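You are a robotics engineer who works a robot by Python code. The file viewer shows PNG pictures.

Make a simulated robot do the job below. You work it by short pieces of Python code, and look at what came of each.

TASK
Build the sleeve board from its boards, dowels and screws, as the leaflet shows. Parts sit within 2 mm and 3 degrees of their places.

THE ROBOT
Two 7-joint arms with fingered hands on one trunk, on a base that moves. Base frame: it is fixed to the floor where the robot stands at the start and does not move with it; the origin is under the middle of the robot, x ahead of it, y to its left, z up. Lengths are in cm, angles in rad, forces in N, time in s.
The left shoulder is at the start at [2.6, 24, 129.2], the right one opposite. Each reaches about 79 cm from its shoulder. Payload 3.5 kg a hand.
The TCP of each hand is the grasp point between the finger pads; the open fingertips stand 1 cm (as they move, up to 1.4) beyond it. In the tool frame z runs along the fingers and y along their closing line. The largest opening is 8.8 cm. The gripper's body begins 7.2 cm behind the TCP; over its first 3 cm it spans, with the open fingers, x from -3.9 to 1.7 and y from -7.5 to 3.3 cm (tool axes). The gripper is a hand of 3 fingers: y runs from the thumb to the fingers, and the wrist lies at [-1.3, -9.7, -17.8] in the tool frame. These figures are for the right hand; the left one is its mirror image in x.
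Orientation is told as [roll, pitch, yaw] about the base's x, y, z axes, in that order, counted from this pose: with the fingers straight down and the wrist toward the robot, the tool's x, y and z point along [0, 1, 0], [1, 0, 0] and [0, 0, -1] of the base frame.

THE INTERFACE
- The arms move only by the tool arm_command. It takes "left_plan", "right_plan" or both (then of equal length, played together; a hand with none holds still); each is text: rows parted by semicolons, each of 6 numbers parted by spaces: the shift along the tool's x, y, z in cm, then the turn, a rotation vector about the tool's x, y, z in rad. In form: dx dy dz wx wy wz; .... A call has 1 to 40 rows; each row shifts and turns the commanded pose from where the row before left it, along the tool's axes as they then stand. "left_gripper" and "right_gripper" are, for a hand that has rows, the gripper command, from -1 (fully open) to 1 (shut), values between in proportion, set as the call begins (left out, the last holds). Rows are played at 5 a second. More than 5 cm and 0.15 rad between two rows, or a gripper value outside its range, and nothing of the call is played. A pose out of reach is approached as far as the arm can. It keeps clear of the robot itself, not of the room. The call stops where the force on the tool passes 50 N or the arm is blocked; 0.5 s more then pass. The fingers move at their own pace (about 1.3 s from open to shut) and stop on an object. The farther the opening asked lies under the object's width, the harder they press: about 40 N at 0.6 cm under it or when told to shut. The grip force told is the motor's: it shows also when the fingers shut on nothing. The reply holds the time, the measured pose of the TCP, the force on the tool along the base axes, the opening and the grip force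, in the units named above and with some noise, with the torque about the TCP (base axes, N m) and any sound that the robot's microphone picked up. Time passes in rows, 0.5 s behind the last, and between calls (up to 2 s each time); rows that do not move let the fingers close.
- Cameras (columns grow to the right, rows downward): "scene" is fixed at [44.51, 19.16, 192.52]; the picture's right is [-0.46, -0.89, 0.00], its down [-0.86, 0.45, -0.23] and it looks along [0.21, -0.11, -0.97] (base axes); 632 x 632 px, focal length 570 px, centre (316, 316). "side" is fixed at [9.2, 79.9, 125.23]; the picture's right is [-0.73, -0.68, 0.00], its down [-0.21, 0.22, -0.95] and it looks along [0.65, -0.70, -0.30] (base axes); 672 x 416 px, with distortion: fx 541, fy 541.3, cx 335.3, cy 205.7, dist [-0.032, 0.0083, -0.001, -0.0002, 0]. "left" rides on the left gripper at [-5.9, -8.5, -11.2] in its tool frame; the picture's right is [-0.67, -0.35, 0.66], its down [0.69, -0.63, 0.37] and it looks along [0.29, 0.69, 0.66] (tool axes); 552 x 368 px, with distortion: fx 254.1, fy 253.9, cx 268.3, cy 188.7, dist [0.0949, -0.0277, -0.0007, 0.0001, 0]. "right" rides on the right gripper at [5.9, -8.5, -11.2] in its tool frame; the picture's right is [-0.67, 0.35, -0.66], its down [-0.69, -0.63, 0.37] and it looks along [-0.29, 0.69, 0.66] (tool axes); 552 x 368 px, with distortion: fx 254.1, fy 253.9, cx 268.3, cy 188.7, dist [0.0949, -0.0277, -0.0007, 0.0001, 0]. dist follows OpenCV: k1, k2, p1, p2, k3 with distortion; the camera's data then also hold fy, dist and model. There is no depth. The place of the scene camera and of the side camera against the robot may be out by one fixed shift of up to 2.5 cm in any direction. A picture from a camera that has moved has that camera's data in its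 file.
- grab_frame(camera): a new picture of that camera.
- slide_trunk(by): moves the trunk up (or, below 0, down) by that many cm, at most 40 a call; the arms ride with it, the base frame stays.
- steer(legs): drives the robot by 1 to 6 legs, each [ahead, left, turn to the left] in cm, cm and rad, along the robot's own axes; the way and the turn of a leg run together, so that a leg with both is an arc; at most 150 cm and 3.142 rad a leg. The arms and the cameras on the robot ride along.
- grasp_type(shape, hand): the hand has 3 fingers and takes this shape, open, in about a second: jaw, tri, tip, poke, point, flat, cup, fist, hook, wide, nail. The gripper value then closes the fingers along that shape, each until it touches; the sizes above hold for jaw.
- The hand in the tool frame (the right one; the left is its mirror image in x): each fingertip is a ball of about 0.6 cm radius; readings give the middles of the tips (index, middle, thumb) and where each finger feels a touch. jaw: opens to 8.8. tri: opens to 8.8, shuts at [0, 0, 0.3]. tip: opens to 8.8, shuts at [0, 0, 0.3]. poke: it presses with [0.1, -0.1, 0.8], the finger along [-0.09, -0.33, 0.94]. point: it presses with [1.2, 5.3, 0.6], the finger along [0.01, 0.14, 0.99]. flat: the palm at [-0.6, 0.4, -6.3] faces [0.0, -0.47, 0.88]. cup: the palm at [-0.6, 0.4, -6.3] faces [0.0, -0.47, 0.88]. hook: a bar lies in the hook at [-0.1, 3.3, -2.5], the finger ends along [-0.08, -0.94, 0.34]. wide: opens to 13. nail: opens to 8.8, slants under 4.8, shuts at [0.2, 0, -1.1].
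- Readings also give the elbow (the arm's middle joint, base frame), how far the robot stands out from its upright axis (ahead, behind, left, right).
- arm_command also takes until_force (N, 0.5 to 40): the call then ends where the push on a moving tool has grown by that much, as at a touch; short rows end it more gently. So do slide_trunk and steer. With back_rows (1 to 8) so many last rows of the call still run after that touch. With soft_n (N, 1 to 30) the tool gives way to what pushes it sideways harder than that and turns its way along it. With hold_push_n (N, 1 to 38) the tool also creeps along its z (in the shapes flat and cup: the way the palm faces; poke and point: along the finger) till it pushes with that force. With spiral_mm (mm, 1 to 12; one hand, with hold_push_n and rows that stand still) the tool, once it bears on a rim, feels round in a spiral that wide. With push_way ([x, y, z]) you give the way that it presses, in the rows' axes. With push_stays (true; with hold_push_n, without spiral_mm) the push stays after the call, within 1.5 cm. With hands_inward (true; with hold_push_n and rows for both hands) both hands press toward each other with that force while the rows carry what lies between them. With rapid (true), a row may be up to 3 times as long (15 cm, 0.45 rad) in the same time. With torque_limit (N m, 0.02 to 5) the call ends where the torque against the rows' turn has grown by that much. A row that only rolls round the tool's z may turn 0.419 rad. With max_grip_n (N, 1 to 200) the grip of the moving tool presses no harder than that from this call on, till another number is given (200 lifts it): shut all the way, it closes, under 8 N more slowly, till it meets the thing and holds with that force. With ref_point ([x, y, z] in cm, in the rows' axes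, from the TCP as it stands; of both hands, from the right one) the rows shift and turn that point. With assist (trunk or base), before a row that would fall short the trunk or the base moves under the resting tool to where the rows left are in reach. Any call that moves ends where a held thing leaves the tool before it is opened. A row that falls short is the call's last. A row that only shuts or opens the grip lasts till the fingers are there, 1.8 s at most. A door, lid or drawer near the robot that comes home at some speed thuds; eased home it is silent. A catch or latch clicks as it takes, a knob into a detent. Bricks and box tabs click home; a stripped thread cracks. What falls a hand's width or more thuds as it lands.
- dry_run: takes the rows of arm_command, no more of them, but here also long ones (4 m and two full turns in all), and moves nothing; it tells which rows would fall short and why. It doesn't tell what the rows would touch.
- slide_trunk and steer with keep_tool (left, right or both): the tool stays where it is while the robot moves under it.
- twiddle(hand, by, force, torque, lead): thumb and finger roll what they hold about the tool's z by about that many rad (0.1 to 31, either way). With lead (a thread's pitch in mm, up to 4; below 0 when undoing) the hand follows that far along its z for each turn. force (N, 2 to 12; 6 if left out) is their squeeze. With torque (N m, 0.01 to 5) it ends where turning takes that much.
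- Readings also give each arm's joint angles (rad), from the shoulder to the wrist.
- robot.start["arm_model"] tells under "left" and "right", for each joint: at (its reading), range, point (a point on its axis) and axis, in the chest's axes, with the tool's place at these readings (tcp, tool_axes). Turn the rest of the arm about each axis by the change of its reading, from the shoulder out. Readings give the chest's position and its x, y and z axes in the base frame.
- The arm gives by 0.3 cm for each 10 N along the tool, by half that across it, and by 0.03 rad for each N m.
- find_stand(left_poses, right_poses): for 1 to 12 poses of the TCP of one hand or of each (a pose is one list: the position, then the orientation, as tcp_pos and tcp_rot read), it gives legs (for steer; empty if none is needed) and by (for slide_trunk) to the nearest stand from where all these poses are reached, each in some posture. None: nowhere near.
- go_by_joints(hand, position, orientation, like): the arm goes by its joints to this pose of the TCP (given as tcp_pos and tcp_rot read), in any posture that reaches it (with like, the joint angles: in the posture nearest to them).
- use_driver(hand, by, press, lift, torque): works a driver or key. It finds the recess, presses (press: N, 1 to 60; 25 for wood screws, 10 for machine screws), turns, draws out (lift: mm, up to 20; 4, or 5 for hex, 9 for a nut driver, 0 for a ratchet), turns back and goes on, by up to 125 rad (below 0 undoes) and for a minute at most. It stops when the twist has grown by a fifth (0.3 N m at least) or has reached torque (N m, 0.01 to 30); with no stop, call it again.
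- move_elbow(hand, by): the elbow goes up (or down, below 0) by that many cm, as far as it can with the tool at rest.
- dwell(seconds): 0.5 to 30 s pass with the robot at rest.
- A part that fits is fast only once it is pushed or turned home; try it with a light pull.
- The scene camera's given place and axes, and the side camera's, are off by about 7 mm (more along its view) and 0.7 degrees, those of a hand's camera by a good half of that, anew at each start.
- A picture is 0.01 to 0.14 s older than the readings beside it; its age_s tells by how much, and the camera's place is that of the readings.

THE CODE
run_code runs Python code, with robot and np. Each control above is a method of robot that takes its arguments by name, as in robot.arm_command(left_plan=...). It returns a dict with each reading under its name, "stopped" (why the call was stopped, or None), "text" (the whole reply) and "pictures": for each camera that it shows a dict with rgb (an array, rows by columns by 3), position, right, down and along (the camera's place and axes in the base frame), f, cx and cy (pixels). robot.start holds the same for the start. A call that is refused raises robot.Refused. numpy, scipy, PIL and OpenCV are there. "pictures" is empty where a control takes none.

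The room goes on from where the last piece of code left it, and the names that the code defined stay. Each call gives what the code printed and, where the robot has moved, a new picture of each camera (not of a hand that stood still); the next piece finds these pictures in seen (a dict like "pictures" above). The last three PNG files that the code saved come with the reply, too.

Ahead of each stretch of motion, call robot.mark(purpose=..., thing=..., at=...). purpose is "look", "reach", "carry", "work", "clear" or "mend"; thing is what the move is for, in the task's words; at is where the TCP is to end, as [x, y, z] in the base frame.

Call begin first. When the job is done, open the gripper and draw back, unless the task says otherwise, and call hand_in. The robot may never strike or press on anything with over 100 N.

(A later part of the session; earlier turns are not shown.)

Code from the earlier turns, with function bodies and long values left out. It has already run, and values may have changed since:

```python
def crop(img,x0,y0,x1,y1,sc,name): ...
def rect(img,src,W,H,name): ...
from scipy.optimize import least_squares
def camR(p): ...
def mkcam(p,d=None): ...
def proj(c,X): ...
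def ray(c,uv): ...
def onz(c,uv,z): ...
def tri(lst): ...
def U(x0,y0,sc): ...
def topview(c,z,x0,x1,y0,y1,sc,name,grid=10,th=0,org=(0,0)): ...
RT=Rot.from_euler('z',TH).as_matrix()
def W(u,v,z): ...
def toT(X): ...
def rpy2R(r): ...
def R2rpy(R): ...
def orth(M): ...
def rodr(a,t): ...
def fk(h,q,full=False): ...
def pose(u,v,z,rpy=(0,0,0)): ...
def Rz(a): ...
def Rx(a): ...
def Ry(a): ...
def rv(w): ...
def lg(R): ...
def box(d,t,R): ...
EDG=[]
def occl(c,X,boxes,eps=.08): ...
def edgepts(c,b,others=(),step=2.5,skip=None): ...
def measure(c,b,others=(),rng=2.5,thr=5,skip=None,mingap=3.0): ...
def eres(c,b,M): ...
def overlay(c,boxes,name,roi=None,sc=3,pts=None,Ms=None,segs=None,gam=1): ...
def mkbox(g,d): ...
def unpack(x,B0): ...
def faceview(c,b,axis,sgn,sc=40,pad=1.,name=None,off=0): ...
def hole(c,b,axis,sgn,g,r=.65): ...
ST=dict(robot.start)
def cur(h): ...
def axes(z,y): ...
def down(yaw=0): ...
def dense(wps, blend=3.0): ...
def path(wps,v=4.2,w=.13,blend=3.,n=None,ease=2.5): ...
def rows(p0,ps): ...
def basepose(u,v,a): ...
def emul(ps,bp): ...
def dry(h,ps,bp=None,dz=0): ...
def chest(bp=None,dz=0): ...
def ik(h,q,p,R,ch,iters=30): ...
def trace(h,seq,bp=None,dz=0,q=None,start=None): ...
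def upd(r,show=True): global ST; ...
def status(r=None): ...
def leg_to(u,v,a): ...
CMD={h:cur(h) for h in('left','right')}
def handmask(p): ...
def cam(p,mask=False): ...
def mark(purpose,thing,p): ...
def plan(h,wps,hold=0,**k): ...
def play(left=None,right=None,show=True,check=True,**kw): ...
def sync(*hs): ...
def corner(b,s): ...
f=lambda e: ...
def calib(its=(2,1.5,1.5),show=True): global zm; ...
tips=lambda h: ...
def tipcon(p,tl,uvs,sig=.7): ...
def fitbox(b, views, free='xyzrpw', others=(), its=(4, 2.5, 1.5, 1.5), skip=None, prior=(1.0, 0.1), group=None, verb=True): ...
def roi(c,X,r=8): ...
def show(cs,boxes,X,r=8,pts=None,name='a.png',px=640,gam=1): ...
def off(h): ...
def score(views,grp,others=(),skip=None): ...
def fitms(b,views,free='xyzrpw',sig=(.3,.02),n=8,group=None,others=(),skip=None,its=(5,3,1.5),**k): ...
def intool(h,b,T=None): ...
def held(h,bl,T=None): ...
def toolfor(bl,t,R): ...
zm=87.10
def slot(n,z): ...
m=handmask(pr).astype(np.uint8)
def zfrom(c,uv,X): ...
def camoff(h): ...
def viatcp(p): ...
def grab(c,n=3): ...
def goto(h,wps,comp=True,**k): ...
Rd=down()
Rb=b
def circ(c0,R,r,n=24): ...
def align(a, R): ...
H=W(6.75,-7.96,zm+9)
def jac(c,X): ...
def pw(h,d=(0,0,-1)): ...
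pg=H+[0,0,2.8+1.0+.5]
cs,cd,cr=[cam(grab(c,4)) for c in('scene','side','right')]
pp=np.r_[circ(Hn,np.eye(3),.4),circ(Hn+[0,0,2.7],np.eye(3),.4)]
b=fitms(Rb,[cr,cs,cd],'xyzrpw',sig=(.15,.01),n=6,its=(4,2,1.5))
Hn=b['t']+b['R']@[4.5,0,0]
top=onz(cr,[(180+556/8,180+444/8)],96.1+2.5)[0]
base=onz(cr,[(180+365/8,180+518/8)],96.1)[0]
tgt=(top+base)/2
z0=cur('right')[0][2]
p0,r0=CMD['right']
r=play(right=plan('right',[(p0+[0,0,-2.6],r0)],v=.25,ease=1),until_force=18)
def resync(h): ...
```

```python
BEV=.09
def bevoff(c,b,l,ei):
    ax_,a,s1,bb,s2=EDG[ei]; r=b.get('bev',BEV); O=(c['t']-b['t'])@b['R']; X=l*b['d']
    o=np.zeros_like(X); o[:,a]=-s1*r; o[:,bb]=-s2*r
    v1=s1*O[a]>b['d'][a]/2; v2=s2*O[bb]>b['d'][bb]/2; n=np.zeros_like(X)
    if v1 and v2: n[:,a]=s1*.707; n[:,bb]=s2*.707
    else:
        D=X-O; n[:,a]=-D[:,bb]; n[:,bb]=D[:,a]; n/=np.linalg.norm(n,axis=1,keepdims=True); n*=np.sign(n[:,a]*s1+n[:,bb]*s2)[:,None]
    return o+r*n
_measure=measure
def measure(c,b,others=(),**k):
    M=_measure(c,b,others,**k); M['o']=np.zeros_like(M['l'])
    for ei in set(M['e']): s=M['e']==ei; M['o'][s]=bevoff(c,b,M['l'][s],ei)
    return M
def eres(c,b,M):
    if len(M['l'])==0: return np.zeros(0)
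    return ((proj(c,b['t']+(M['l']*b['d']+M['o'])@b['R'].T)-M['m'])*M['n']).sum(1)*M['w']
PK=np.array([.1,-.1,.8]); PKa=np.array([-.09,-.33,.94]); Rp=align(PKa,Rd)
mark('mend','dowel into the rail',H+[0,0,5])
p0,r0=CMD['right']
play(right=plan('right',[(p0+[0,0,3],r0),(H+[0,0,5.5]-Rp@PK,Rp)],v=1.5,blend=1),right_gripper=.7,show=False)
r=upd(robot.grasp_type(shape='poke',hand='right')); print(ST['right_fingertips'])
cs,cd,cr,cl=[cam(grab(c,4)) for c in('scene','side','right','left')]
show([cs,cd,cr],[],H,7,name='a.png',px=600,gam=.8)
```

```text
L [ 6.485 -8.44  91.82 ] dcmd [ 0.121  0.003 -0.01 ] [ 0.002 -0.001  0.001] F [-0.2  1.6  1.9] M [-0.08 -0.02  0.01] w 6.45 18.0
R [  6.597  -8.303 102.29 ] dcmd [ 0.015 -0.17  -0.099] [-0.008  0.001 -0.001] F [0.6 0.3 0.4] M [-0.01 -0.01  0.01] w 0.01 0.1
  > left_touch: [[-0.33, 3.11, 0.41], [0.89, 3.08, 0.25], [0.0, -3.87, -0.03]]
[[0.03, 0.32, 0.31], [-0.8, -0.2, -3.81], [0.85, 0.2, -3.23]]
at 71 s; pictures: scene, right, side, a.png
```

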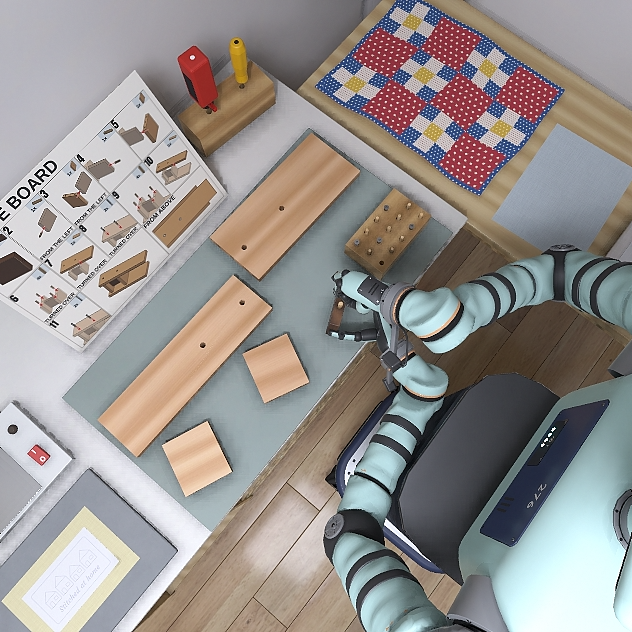

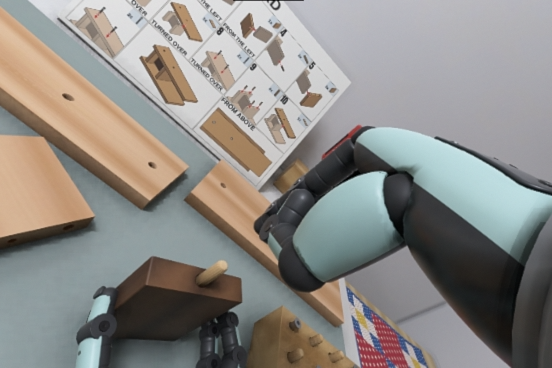

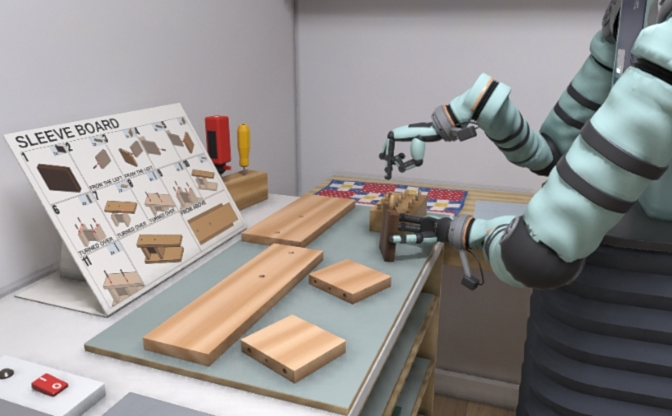

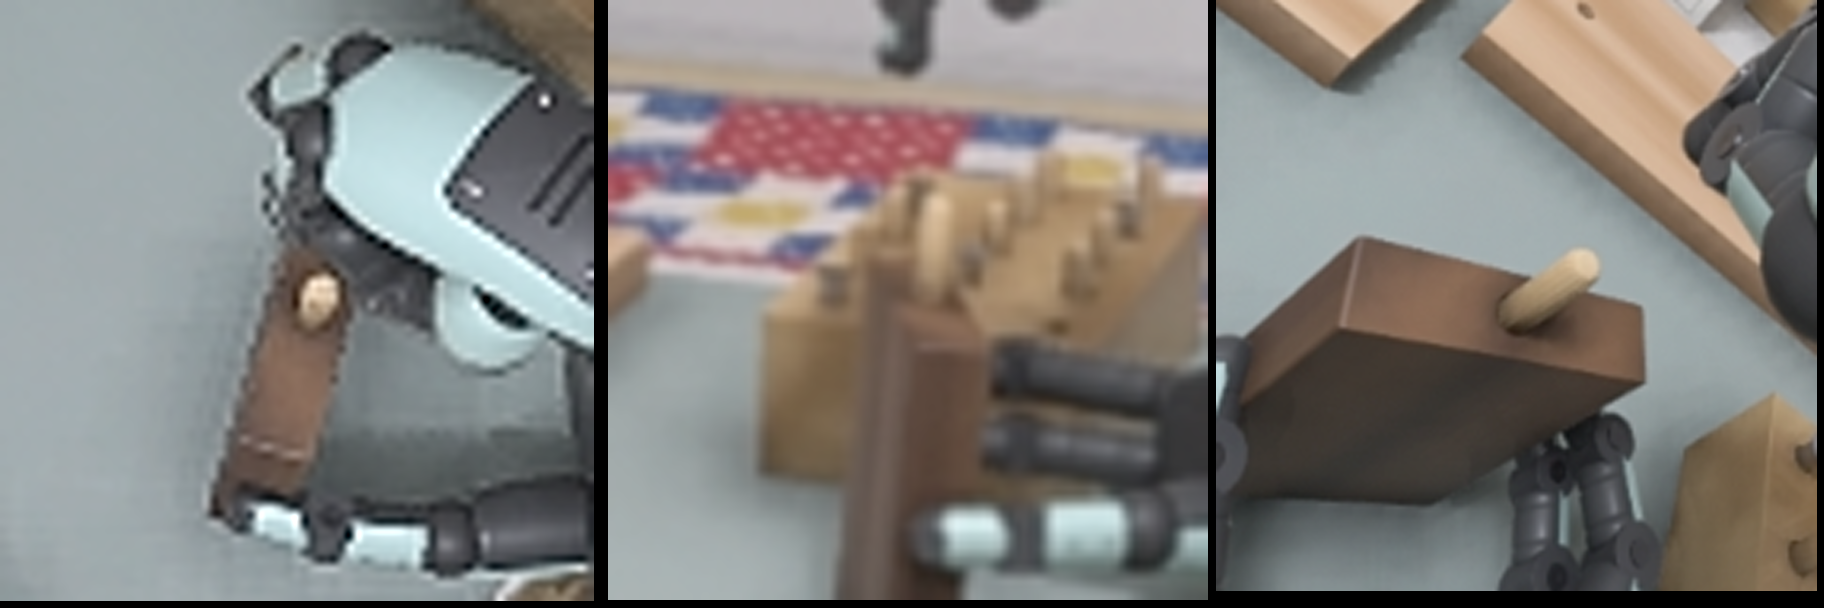

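```python
def fromuv(b,corr,free='xyzrpw'):
    # corr: (camera, local point, pixel)
    idx=['xyzrpw'.index(k) for k in free]
    def mv(x):
        y=np.zeros(6); y[idx]=x; return box(b['d'],b['t']+RT@y[:3],rv(RT@y[3:])@b['R'])
    f=lambda x:np.concatenate([proj(c,mv(x)['t']+mv(x)['R']@np.array(l,float))[0]-uv for c,l,uv in corr]+[x*np.r_[[.3]*3,[3]*3][idx]])
    so=least_squares(f,np.zeros(len(idx))); print(' pts rms',np.sqrt(np.mean(so.fun**2)).round(2)); return mv(so.x)
def S_(c,X,r,px):
    q=roi(c,X,r); sc=px/(q[2]-q[0]); return lambda x,y:(max(0,int(q[0]))+x/sc,max(0,int(q[1]))+y/sc)
fr=S_(cr,H,7,600); fd=S_(cd,H,7,600)
b=fromuv(Rb,[(cr,(4.5,3.5,-.9),fr(1360-1216,236)),(cr,(4.5,3.5,.9),fr(1341-1216,328)),(cr,(4.5,-3.5,-.9),fr(1642-1216,305)),(cr,(4.5,-3.5,.9),fr(1645-1216,381)),(cr,(-4.5,-3.5,.9),fr(1430-1216,505)),(cd,(4.5,3.5,.9),fd(985-608,348))])
b=fitms(b,[cr,cs,cd],'xyzrpw',sig=(.05,.005),n=2,its=(2,1.5)); print(RT.T@b['R'],intool('left',b))
Hn=b['t']+b['R']@[4.5,0,0]; print('hole',toT(Hn))
def along(c,uv,X,a):
    d=ray(c,uv)[0]; A=np.c_[d,-a]; s=np.linalg.lstsq(A,X-c['t'],rcond=None)[0]; return round(s[1],2),round(np.linalg.norm(A@s-(X-c['t'])),2)
print(along(cr,fr(1586-1216,264),Hn,b['R'][:,0]))
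show([cs,cd,cr],[b],H,7,name='a.png',px=600,gam=.8,pts=np.r_[circ(Hn+2.5*b['R'][:,0],np.eye(3),.35,12),tips('right')])
```

```text
pts rms 0.26
 fit [ 6.7   -7.904 91.654] moved [-0.  0.  0.  0.  0.  0.] sd [0.005 0.004 0.008 0.001 0.001 0.001] [(201, 0.14), (59, 0.41), (91, 0.15)]
  score 255 total move [-0.126  0.01   0.187] [-0.011 -0.008 -0.012]
[[-0.065 -0.407 -0.911]
 [-0.025  0.913 -0.406]
 [ 0.998 -0.004 -0.07 ]] {'d': array([9. , 7. , 1.8]), 't': array([-0.165, -0.406,  0.411]), 'R': array([[ 0.997, -0.011, -0.077],
       [-0.01 , -1.   ,  0.013],
       [-0.077, -0.013, -0.997]])}
hole [ 6.407 -8.017 96.143]
(np.float64(2.38), np.float64(0.01))
at 71 s; pictures: a.png
```

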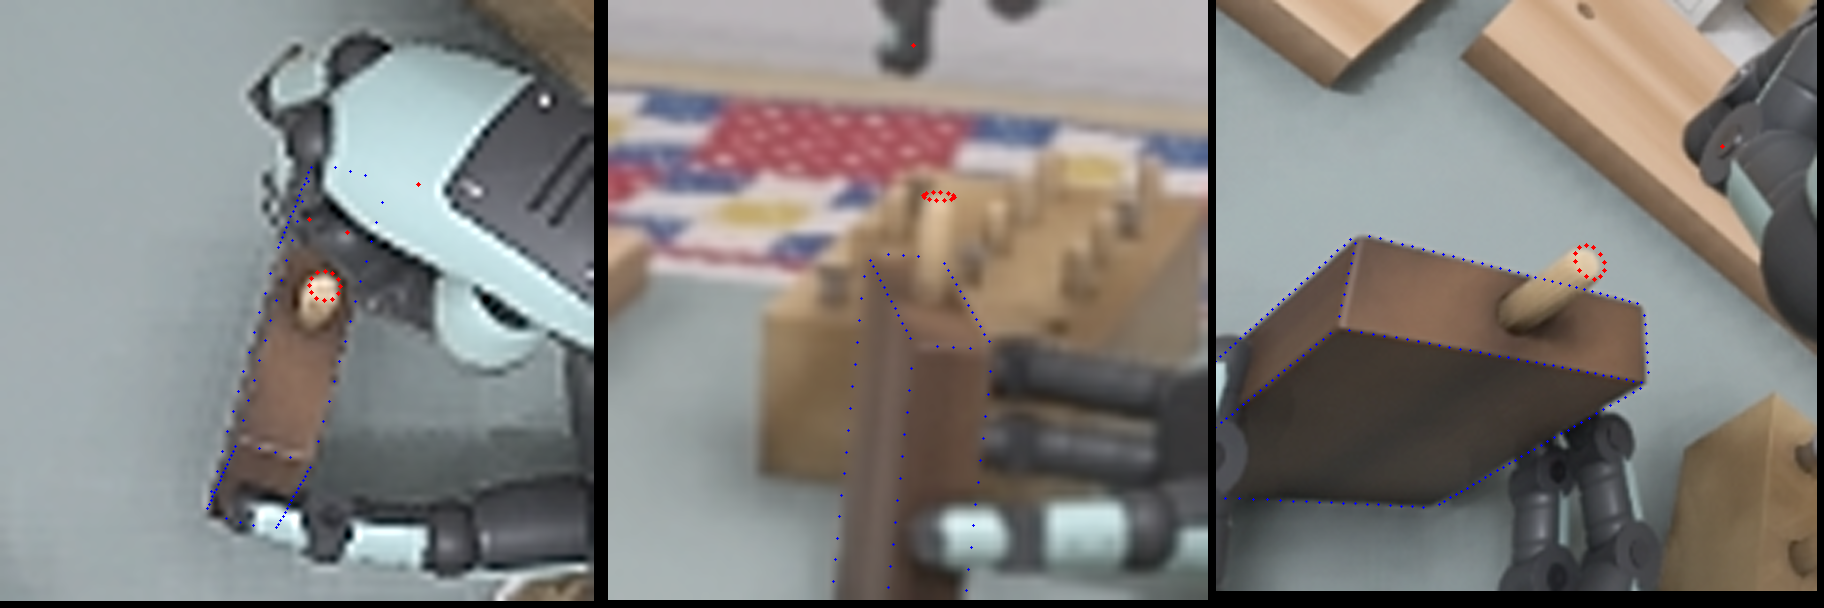

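```python
RinL=intool('left',b)
edge=b['t']+b['R']@[-4.5,0,.9]
a=b['R'][:,0]; w=np.cross(a,[0,0,1]); M=rv(w/np.linalg.norm(w)*np.arcsin(np.linalg.norm(w)))
p0,r0=CMD['left']; tL=(edge+M@(p0-edge)+[0,0,-.08],M@r0)
Rb=box(b['d'],edge+M@(b['t']-edge),M@b['R']); H=Rb['t']+Rb['R']@[4.5,0,0]; print(toT(H))
PB=np.array([.03,.38,.3])
mark('mend','dark rail',tL[0])
tR=(H+[0,0,2.38+.6+.5]-Rp@PB,Rp)
r=play(left=plan('left',[tL],n=5),right=plan('right',[tR],n=5),left_gripper=1,max_grip_n=28); print(ST['right_fingertips'],ST['left_fingertips'])
cs,cd,cr=[cam(grab(c,4)) for c in('scene','side','right')]; cr['mask']=m>0
b=fitms(Rb,[cr,cs,cd],'xyzrpw',sig=(.1,.01),n=4,its=(4,2,1.5)); print(RT.T@b['R']); Hn=b['t']+b['R']@[4.5,0,0]; print('hole',toT(Hn))
show([cd,cr],[b],H+[0,0,2],4,name='a.png',px=700,gam=.8,pts=np.r_[circ(Hn+2.38*b['R'][:,0],np.eye(3),.35,12),tips('right')])
```

```text
[ 6.995 -7.79  96.103]
L [ 6.786 -8.242 91.67 ] dcmd [ 0.115  0.082 -0.063] [-0.001 -0.001  0.001] F [0.2 0.1 2.6] M [-0.08 -0.02  0.02] w 6.37 27.6
R [ 6.572 -8.031 99.55 ] dcmd [ 0.034 -0.19  -0.187] [-0.008  0.001 -0.001] F [-0.5 -0.5  0. ] M [ 0.01 -0.04 -0.02] w 0.01 0.2
  > left_touch: [[-0.49, 3.05, 0.46], [1.0, 3.29, 0.3], [0.18, -3.79, -0.02]]
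  > left joints allow a turn about the tool's z of: [1.222, -0.524]
  > right joints allow a turn about the tool's z of: [0.698, -1.571]
[[0.17, 0.14, 0.34], [-0.86, -0.29, -3.91], [0.47, -0.28, -3.47]] [[-0.51, 3.37, 0.34], [1.09, 3.49, 0.29], [0.22, -4.18, 0.2]]
 fit [ 6.916 -7.795 91.563] moved [-0.001  0.001  0.002  0.    -0.    -0.   ] sd [0.006 0.003 0.01  0.001 0.001 0.001] [(155, 0.12), (43, 0.36), (97, 0.25)]
  score 213 total move [-0.079 -0.005 -0.04 ] [0.022 0.003 0.003]
[[ 0.003 -0.41  -0.912]
 [-0.022  0.912 -0.41 ]
 [ 1.     0.022 -0.006]]
hole [ 6.931 -7.896 96.062]
at 72 s; pictures: scene, right, left, side, a.png
```

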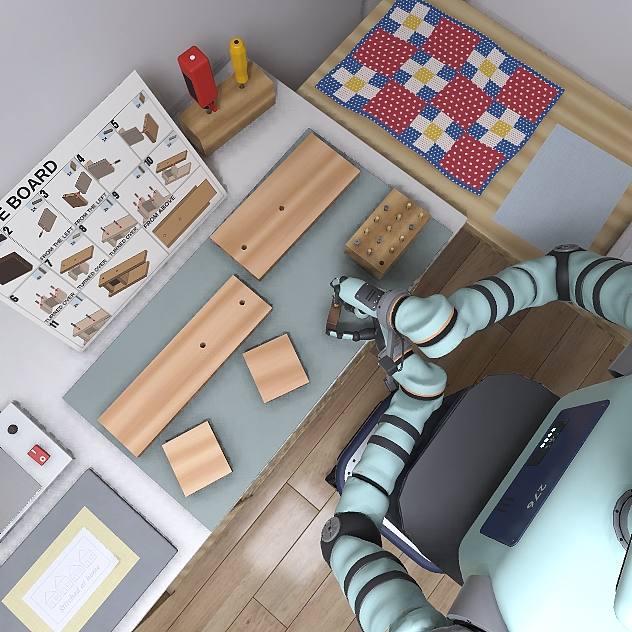

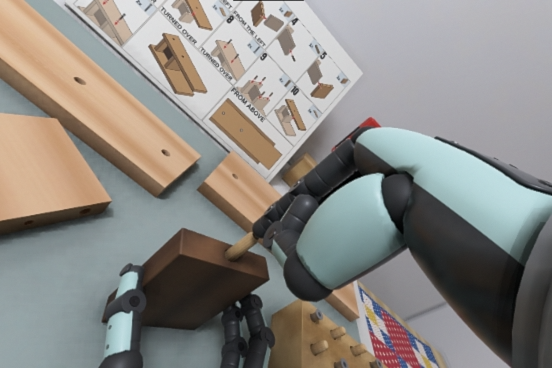

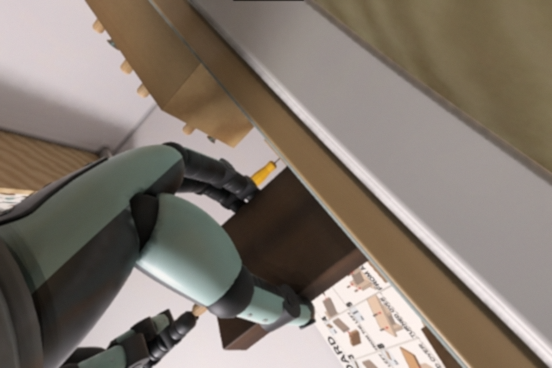

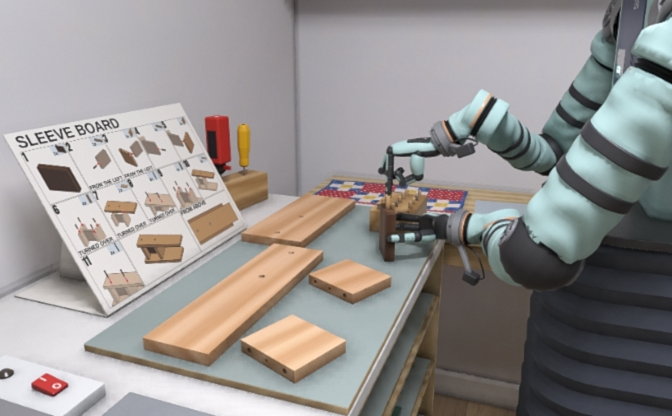

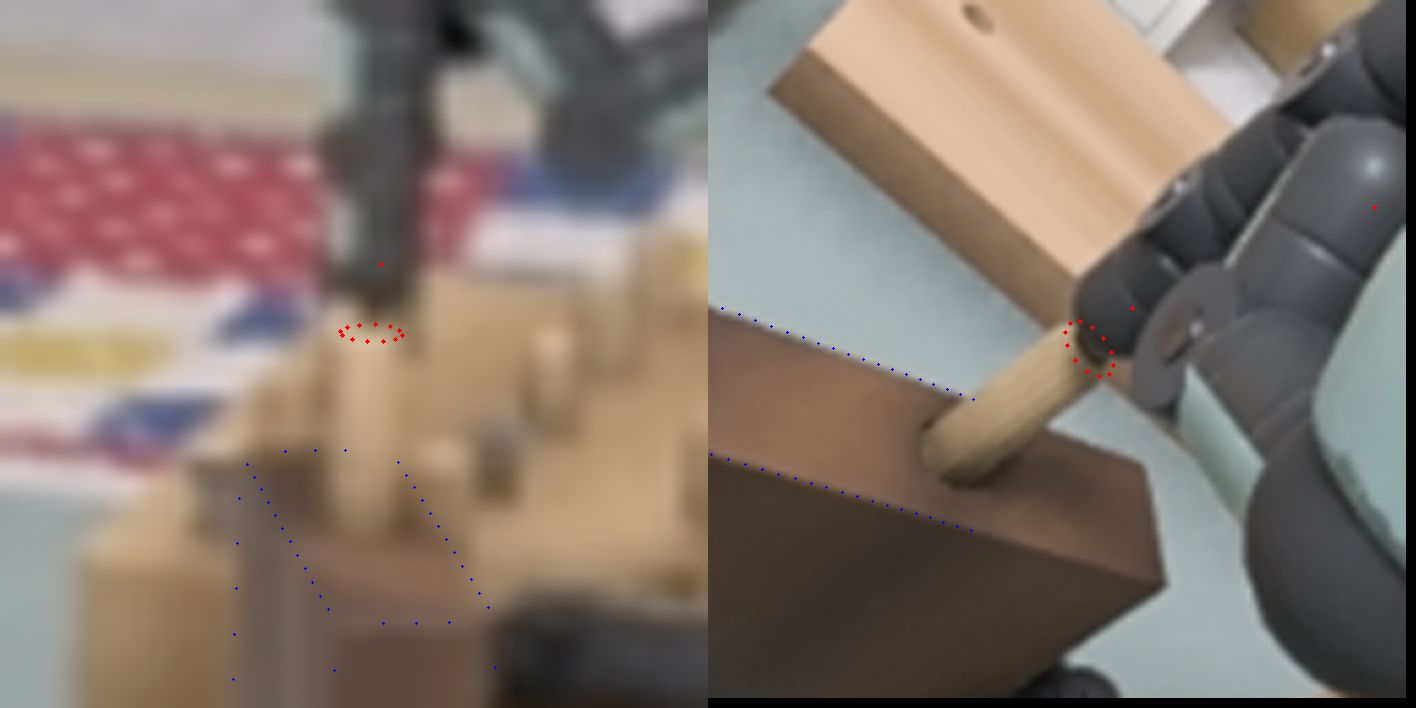

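```python
Rb=b; H=Hn
mark('work','dowel into the rail',H+[0,0,2])
z0=cur('right')[0][2]; p0,r0=CMD['right']
r=play(right=plan('right',[(p0+[0,0,-1.3],r0)],v=.2,ease=1,hold=2),until_force=25); print(ST['right_fingertips'],'went',z0-cur('right')[0][2],ST.get('right_mean force'))
if r['stopped']: resync('right')
cd,cr=[cam(grab(c,4)) for c in('side','right')]
show([cd,cr],[b],H+[0,0,2],4,name='a.png',px=700,gam=.8,pts=np.r_[circ(Hn+2.38*b['R'][:,0],np.eye(3),.35,12),tips('right')])
```

```text
L [ 6.769 -8.181 91.67 ] dcmd [ 0.097  0.144 -0.063] [-0.    -0.003  0.   ] F [1.5 0.  2.1] M [-0.07 -0.03  0.  ] w 6.34 29.0
R [ 6.678 -8.011 98.92 ] dcmd [ 0.14  -0.17   0.483] [-0.004 -0.003 -0.   ] F [-0.1  0.8 13.2] M [ 0.03 -0.01 -0.03] w 0.01 0.1
  > left_touch: [[-0.41, 3.12, 0.37], [1.03, 3.09, 0.26], [-0.02, -3.9, 0.08]]
  > right_touch: [[0.13, -0.01, 0.58], -, -]
  > right joints allow a turn about the tool's z of: [0.873, -1.571]
[[0.17, 0.14, 0.34], [-0.86, -0.29, -3.91], [0.47, -0.28, -3.47]] went 0.6299999999999955 [-0.32, 0.35, 13.61]
at 74 s; pictures: scene, right, side, a.png
```

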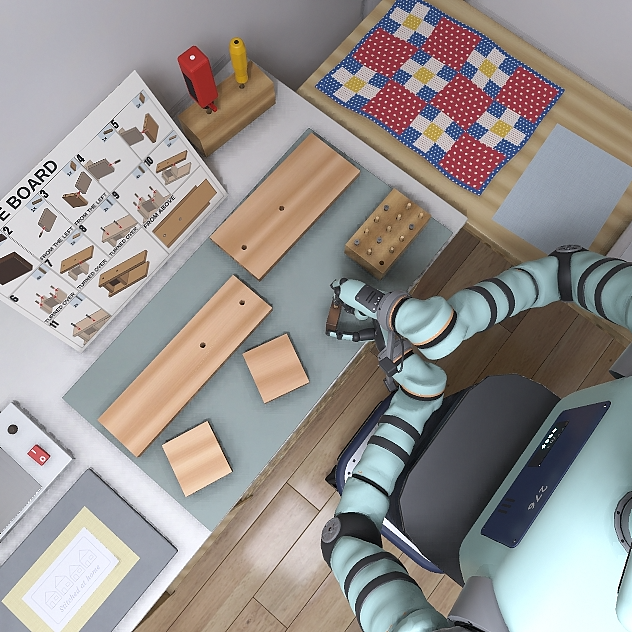

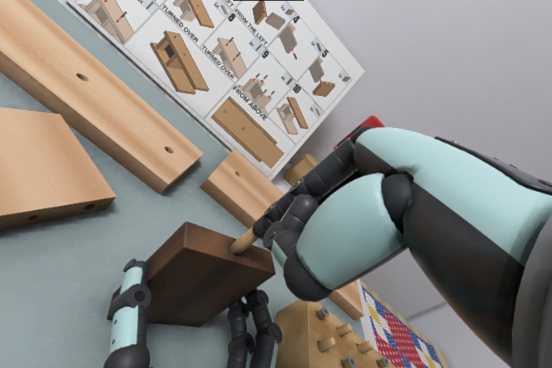

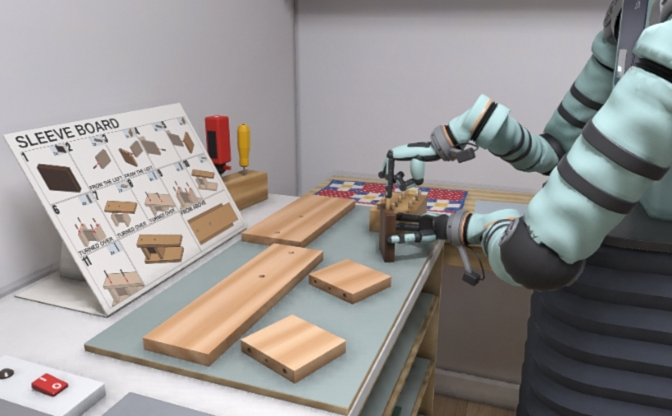

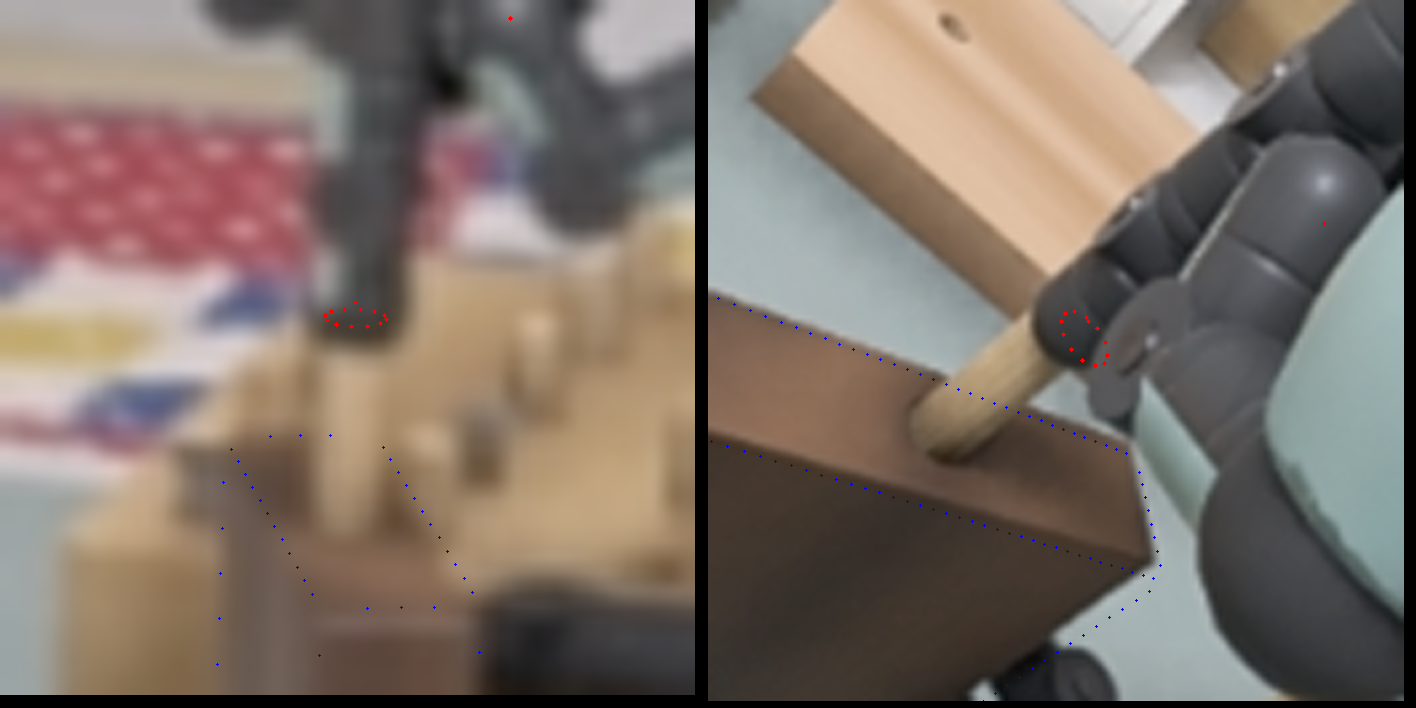

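```python
p0,r0=CMD['right']
r=play(right=plan('right',[(p0+[0,0,-1.7],r0)],v=.2,ease=1,hold=2),until_force=20); print(ST['right_fingertips'],'went',z0-cur('right')[0][2],ST.get('right_mean force'))
if r['stopped']: resync('right')
cd,cr=[cam(grab(c,4)) for c in('side','right')]
show([cd,cr],[b],H+[0,0,2],4,name='a.png',px=700,gam=.8,pts=np.r_[circ(Hn+1.2*b['R'][:,0],np.eye(3),.35,12),tips('right')])
```

```text
STOPPED: stopped in row 9 (right hand): the force on the tool changed by as much as was asked; the commanded pose now lies on the row's line, as far along as the tool got
L [ 6.794 -8.3   91.72 ] dcmd [ 0.123  0.025 -0.013] [-0.001 -0.001  0.001] F [-2.5  0.7  2.1] M [-0.09 -0.07  0.  ] w 6.26 27.9
R [ 6.62  -8.019 98.12 ] dcmd [ 0.082 -0.178  1.383] [ 0.001 -0.003 -0.005] F [ 2.5 -1.7  4.5] M [-0.01 -0.02  0.02] w 0.01 0.1
  > left_touch: [[-0.44, 3.13, 0.45], [1.02, 3.1, 0.29], [0.01, -3.87, -0.04]]
  > right_touch: [[0.07, 0.01, 0.56], -, -]
  > right joints allow a turn about the tool's z of: [0.873, -1.571]
  > stopped in row 9 (right hand): the force on the tool changed by as much as was asked; the commanded pose now lies on the row's line, as far along as the tool got
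[[0.19, -0.09, 0.22], [-0.86, -0.29, -3.91], [0.47, -0.28, -3.47]] went 1.4299999999999926 [-0.32, 0.35, 13.61]
at 77 s; pictures: scene, right, side, a.png
```

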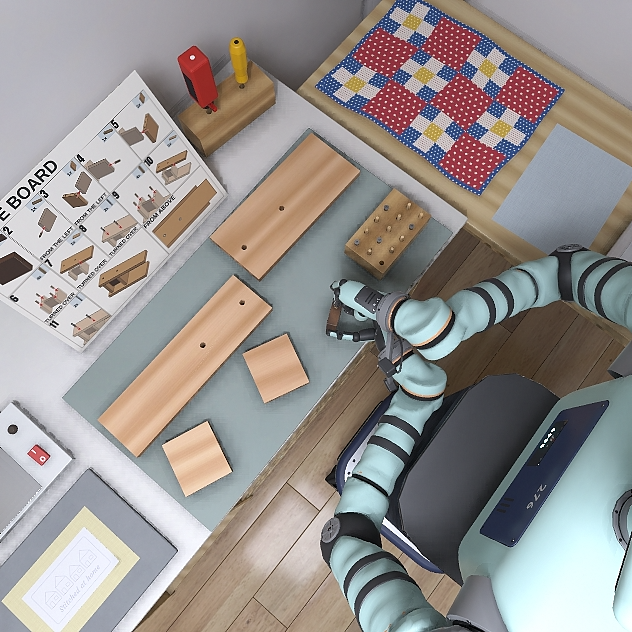

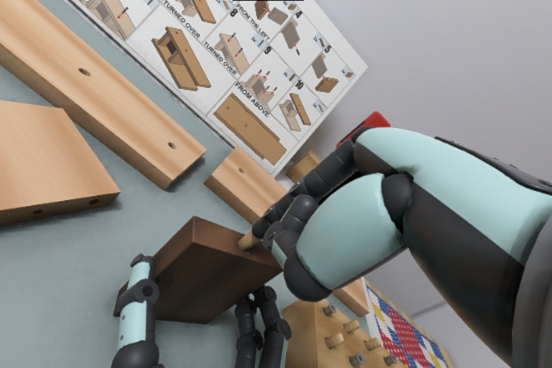

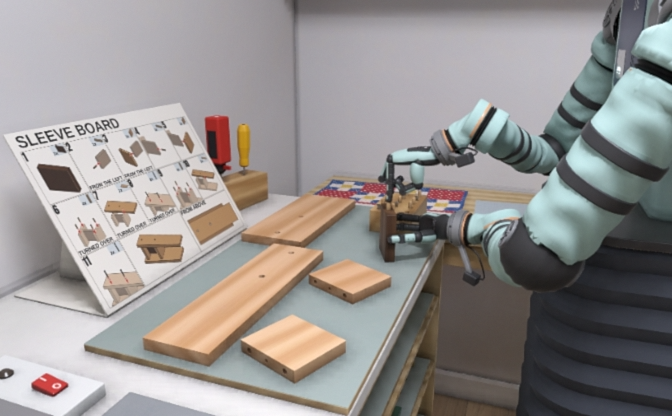

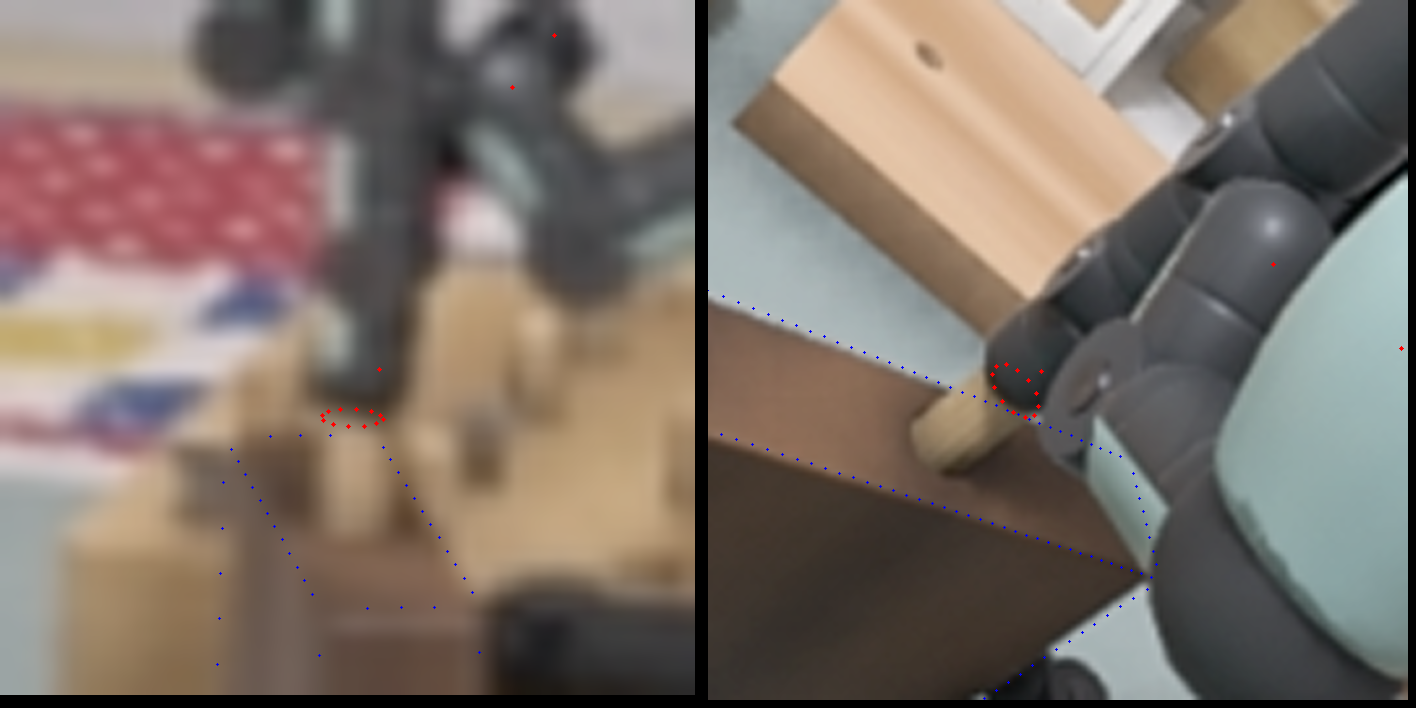

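```python
def tipgap(cr,b):
    bb=fitms(b,[cr],'xyzrpw',sig=(.08,.005),n=3,its=(4,2,1.5)); T=cur('right'); return bb,(T[0]+T[1]@[.1,0,.57]-(bb['t']+bb['R']@[4.5,0,0]))@RT
cr['mask']=m>0; print(tipgap(cr,Rb)[1])
r=play(right=[CMD['right']]*9,hold_push_n=36); print(ST['right_fingertips'],'went',z0-cur('right')[0][2],ST.get('right_mean force'))
resync('right')
cd,cr=[cam(grab(c,4)) for c in('side','right')]; cr['mask']=m>0
bb,g=tipgap(cr,Rb); print(g)
show([cd,cr],[bb],H+[0,0,2],4,name='a.png',px=700,gam=.8,pts=np.r_[circ(Hn+1.2*b['R'][:,0],np.eye(3),.35,12),tips('right')])
```

```text
fit [ 6.799 -7.777 91.7  ] moved [-0.002  0.     0.002  0.    -0.    -0.   ] sd [0.018 0.004 0.023 0.001 0.002 0.002] [(149, 0.11)]
  score 123 total move [-0.117  0.018  0.138] [-0.017 -0.016  0.004]
[ 0.066 -0.069  1.394]
L [ 6.602 -8.24  91.83 ] dcmd [-0.069  0.084  0.097] [-0.    -0.003  0.   ] F [ 0.2 -0.5  0.2] M [-0.09 -0.07  0.02] w 6.26 28.3
R [ 6.458 -7.864 97.49 ] dcmd [-0.08  -0.023 -0.63 ] [ 0.006 -0.019 -0.005] F [ 1.9  0.1 31.8] M [-0.   -0.05 -0.01] w 0.01 0.0
  > left_touch: [[-0.43, 3.26, 0.31], [0.86, 3.21, 0.35], [0.03, -3.79, -0.06]]
  > right_touch: [[0.21, 0.21, 0.22], -, -]
  > right joints allow a turn about the tool's z of: [0.873, -3.84]
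[[0.15, 0.21, 0.35], [-0.86, -0.29, -3.91], [0.47, -0.28, -3.47]] went 2.0600000000000023 [1.13, 0.43, 28.58]
 fit [ 6.742 -7.66  91.704] moved [-0.001  0.     0.001 -0.     0.     0.   ] sd [0.018 0.003 0.022 0.001 0.002 0.002] [(147, 0.09)]
  score 119 total move [-0.174  0.135  0.141] [-0.023 -0.014  0.001]
[-0.039 -0.056  0.764]
at 79 s; pictures: scene, right, side, a.png
```

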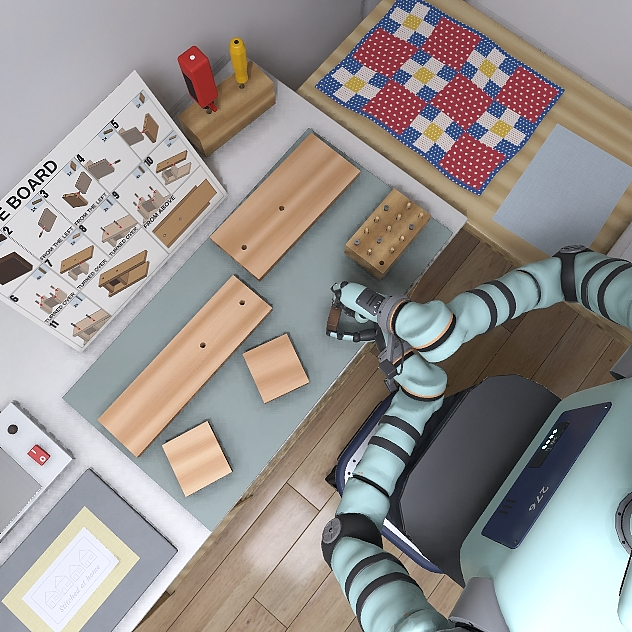

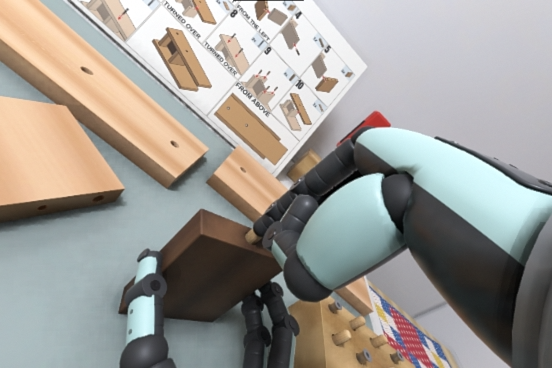

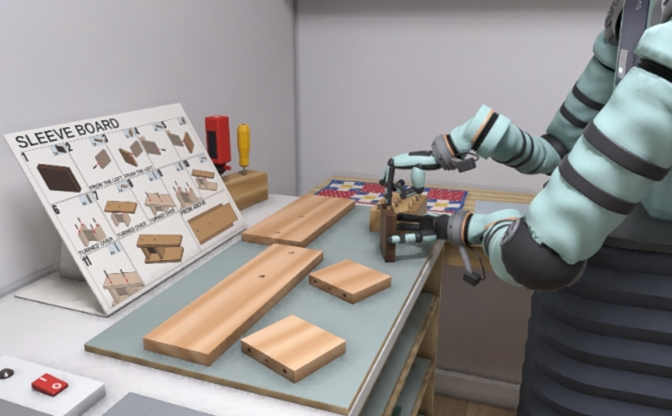

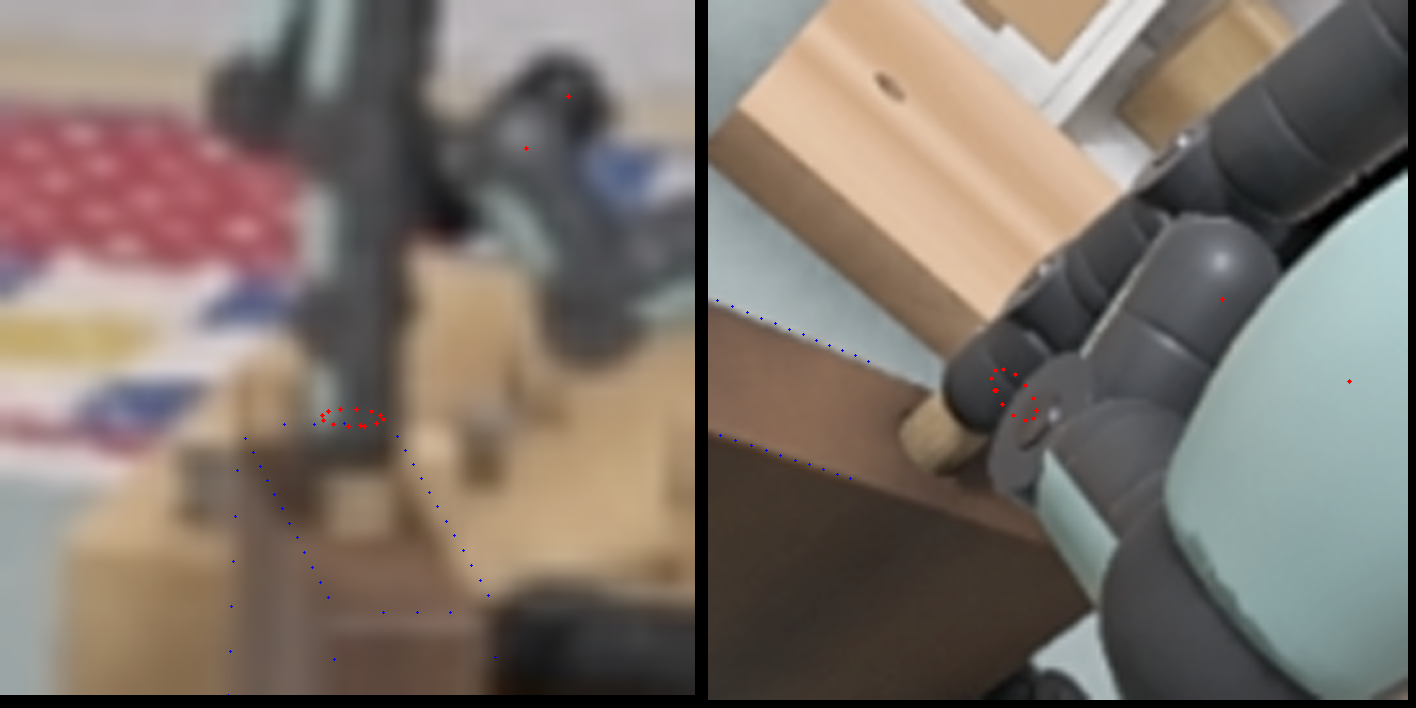

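```python
r=play(right=[CMD['right']]*7,hold_push_n=38); print(ST['right_fingertips'],'went',z0-cur('right')[0][2],ST.get('right_mean force'))
resync('right')
cd,cr=[cam(grab(c,4)) for c in('side','right')]; cr['mask']=m>0
bb,g=tipgap(cr,Rb); print(g)
show([cd,cr],[bb],H+[0,0,2],4,name='a.png',px=700,gam=.8,pts=np.r_[circ(Hn+1.2*b['R'][:,0],np.eye(3),.35,12),tips('right')])
```

```text
L [ 6.572 -8.26  91.72 ] dcmd [-0.099  0.065 -0.013] [-0.001 -0.004  0.   ] F [ 0.1 -0.8 -1.1] M [-0.15 -0.08 -0.04] w 6.23 28.4
R [ 6.411 -7.974 97.26 ] dcmd [-0.126 -0.133 -0.23 ] [ 0.008 -0.019 -0.004] F [ 2.1 -1.5 38.5] M [ 0.07 -0.04  0.  ] w 0.01 0.0
  > left_touch: [[-0.55, 3.16, 0.44], [0.88, 3.13, 0.31], [0.07, -3.76, -0.01]]
  > right_touch: [[0.23, 0.06, 0.16], -, -]
  > right joints allow a turn about the tool's z of: [0.873, -4.014]
[[0.21, 0.04, 0.17], [-0.86, -0.29, -3.91], [0.47, -0.28, -3.47]] went 2.289999999999992 [1.98, 0.3, 36.6]
 fit [ 6.599 -7.754 91.635] moved [-0.002 -0.     0.002  0.    -0.    -0.   ] sd [0.019 0.003 0.022 0.001 0.002 0.002] [(148, 0.1)]
  score 120 total move [-0.317  0.041  0.072] [-0.022 -0.013  0.007]
[ 0.05  -0.063  0.603]
at 81 s; pictures: scene, side, a.png
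```

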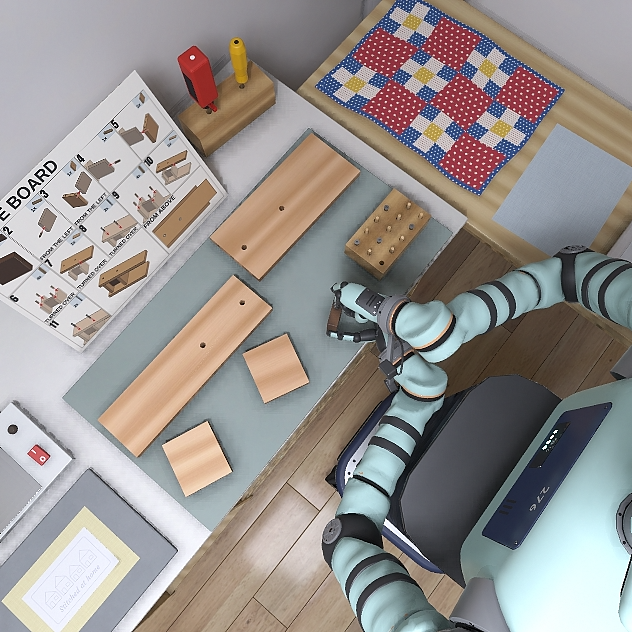

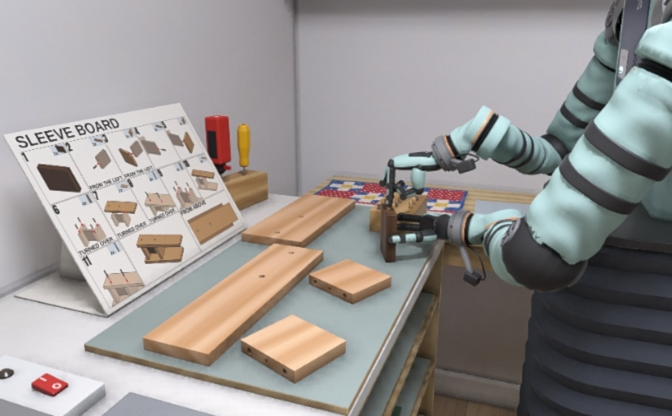

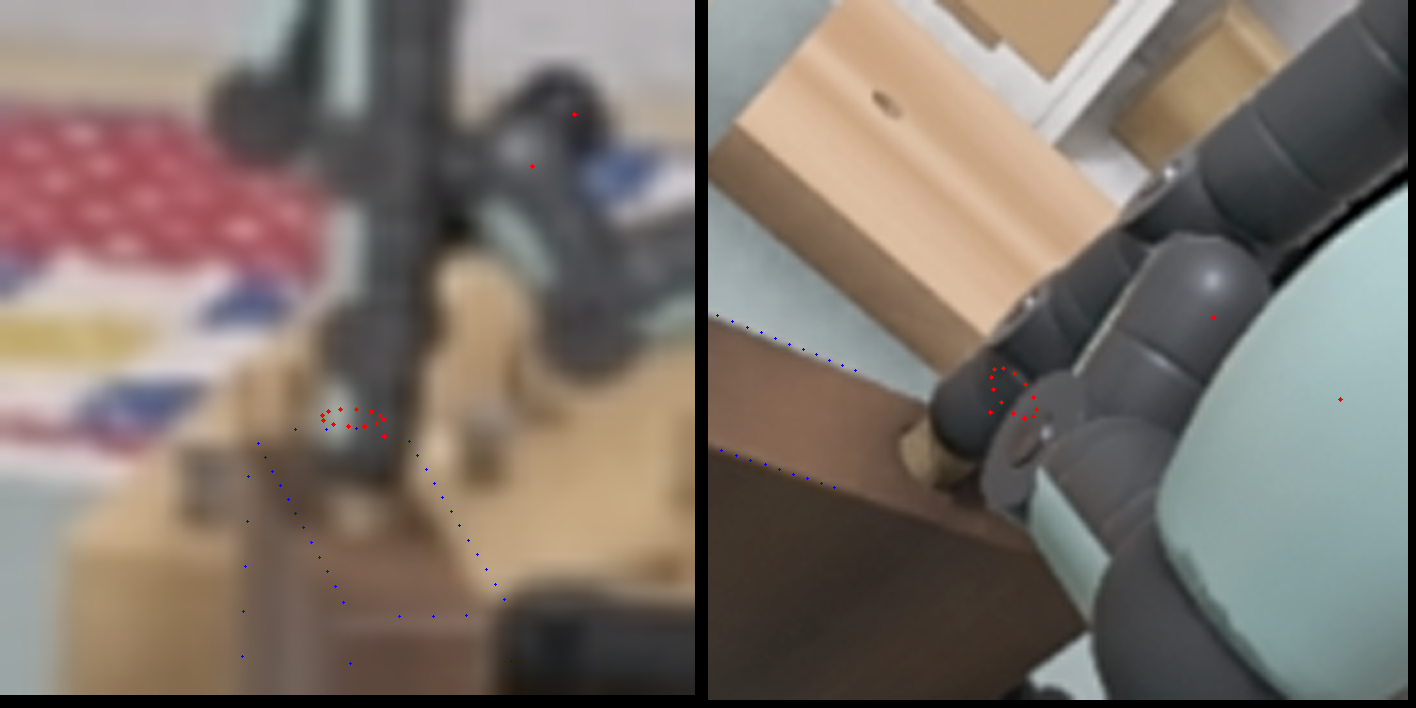

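```python
mark('clear','dowel',H+[0,0,6])
p0,r0=CMD['right']
r=play(right=plan('right',[(p0+[0,0,2.5],r0),(H+RT@[0,1,6],Rd)],v=2.5,blend=1.5))
cs,cd,cr,cl=[cam(grab(c,4)) for c in('scene','side','right','left')]; cr['mask']=m>0
b=fitms(Rb,[cr,cs,cd],'xyzrpw',sig=(.1,.01),n=5,its=(4,2,1.5)); print(RT.T@b['R']); Hn=b['t']+b['R']@[4.5,0,0]; print('hole',toT(Hn)); Rb=b
pp=np.r_[circ(Hn+1.0*b['R'][:,0],np.eye(3),.32,12),circ(Hn,np.eye(3),.4,12)]
show([cd,cr],[b],H+[0,0,.5],2.5,name='a.png',px=700,gam=.8,pts=pp)
```

```text
L [ 6.777 -8.238 91.7  ] dcmd [ 0.105  0.086 -0.033] [ 0.001 -0.002 -0.001] F [-1.2  0.1  2.3] M [-0.07 -0.03 -0.02] w 6.23 28.0
R [  7.034  -7.098 100.52 ] dcmd [ 0.103 -0.202 -1.542] [-0.003 -0.004  0.001] F [ 0.4 -0.5  0.3] M [ 0.01 -0.05 -0.02] w 0.01 0.1
  > left_touch: [[-0.39, 3.23, 0.26], [0.88, 3.05, 0.34], [-0.06, -3.79, 0.02]]
  > right joints allow a turn about the tool's z of: [0.524, -5.585]
 fit [ 7.    -7.921 91.484] moved [ 0.     0.     0.002 -0.    -0.     0.   ] sd [0.005 0.005 0.014 0.001 0.001 0.001] [(143, 0.18), (64, 0.47), (92, 0.16)]
  score 211 total move [ 0.084 -0.126 -0.078] [-0.036 -0.009 -0.001]
[[-0.006 -0.409 -0.913]
 [ 0.014  0.912 -0.409]
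 [ 1.    -0.015  0.001]]
hole [ 6.975 -7.858 95.984]
at 83 s; pictures: scene, right, side, a.png
```

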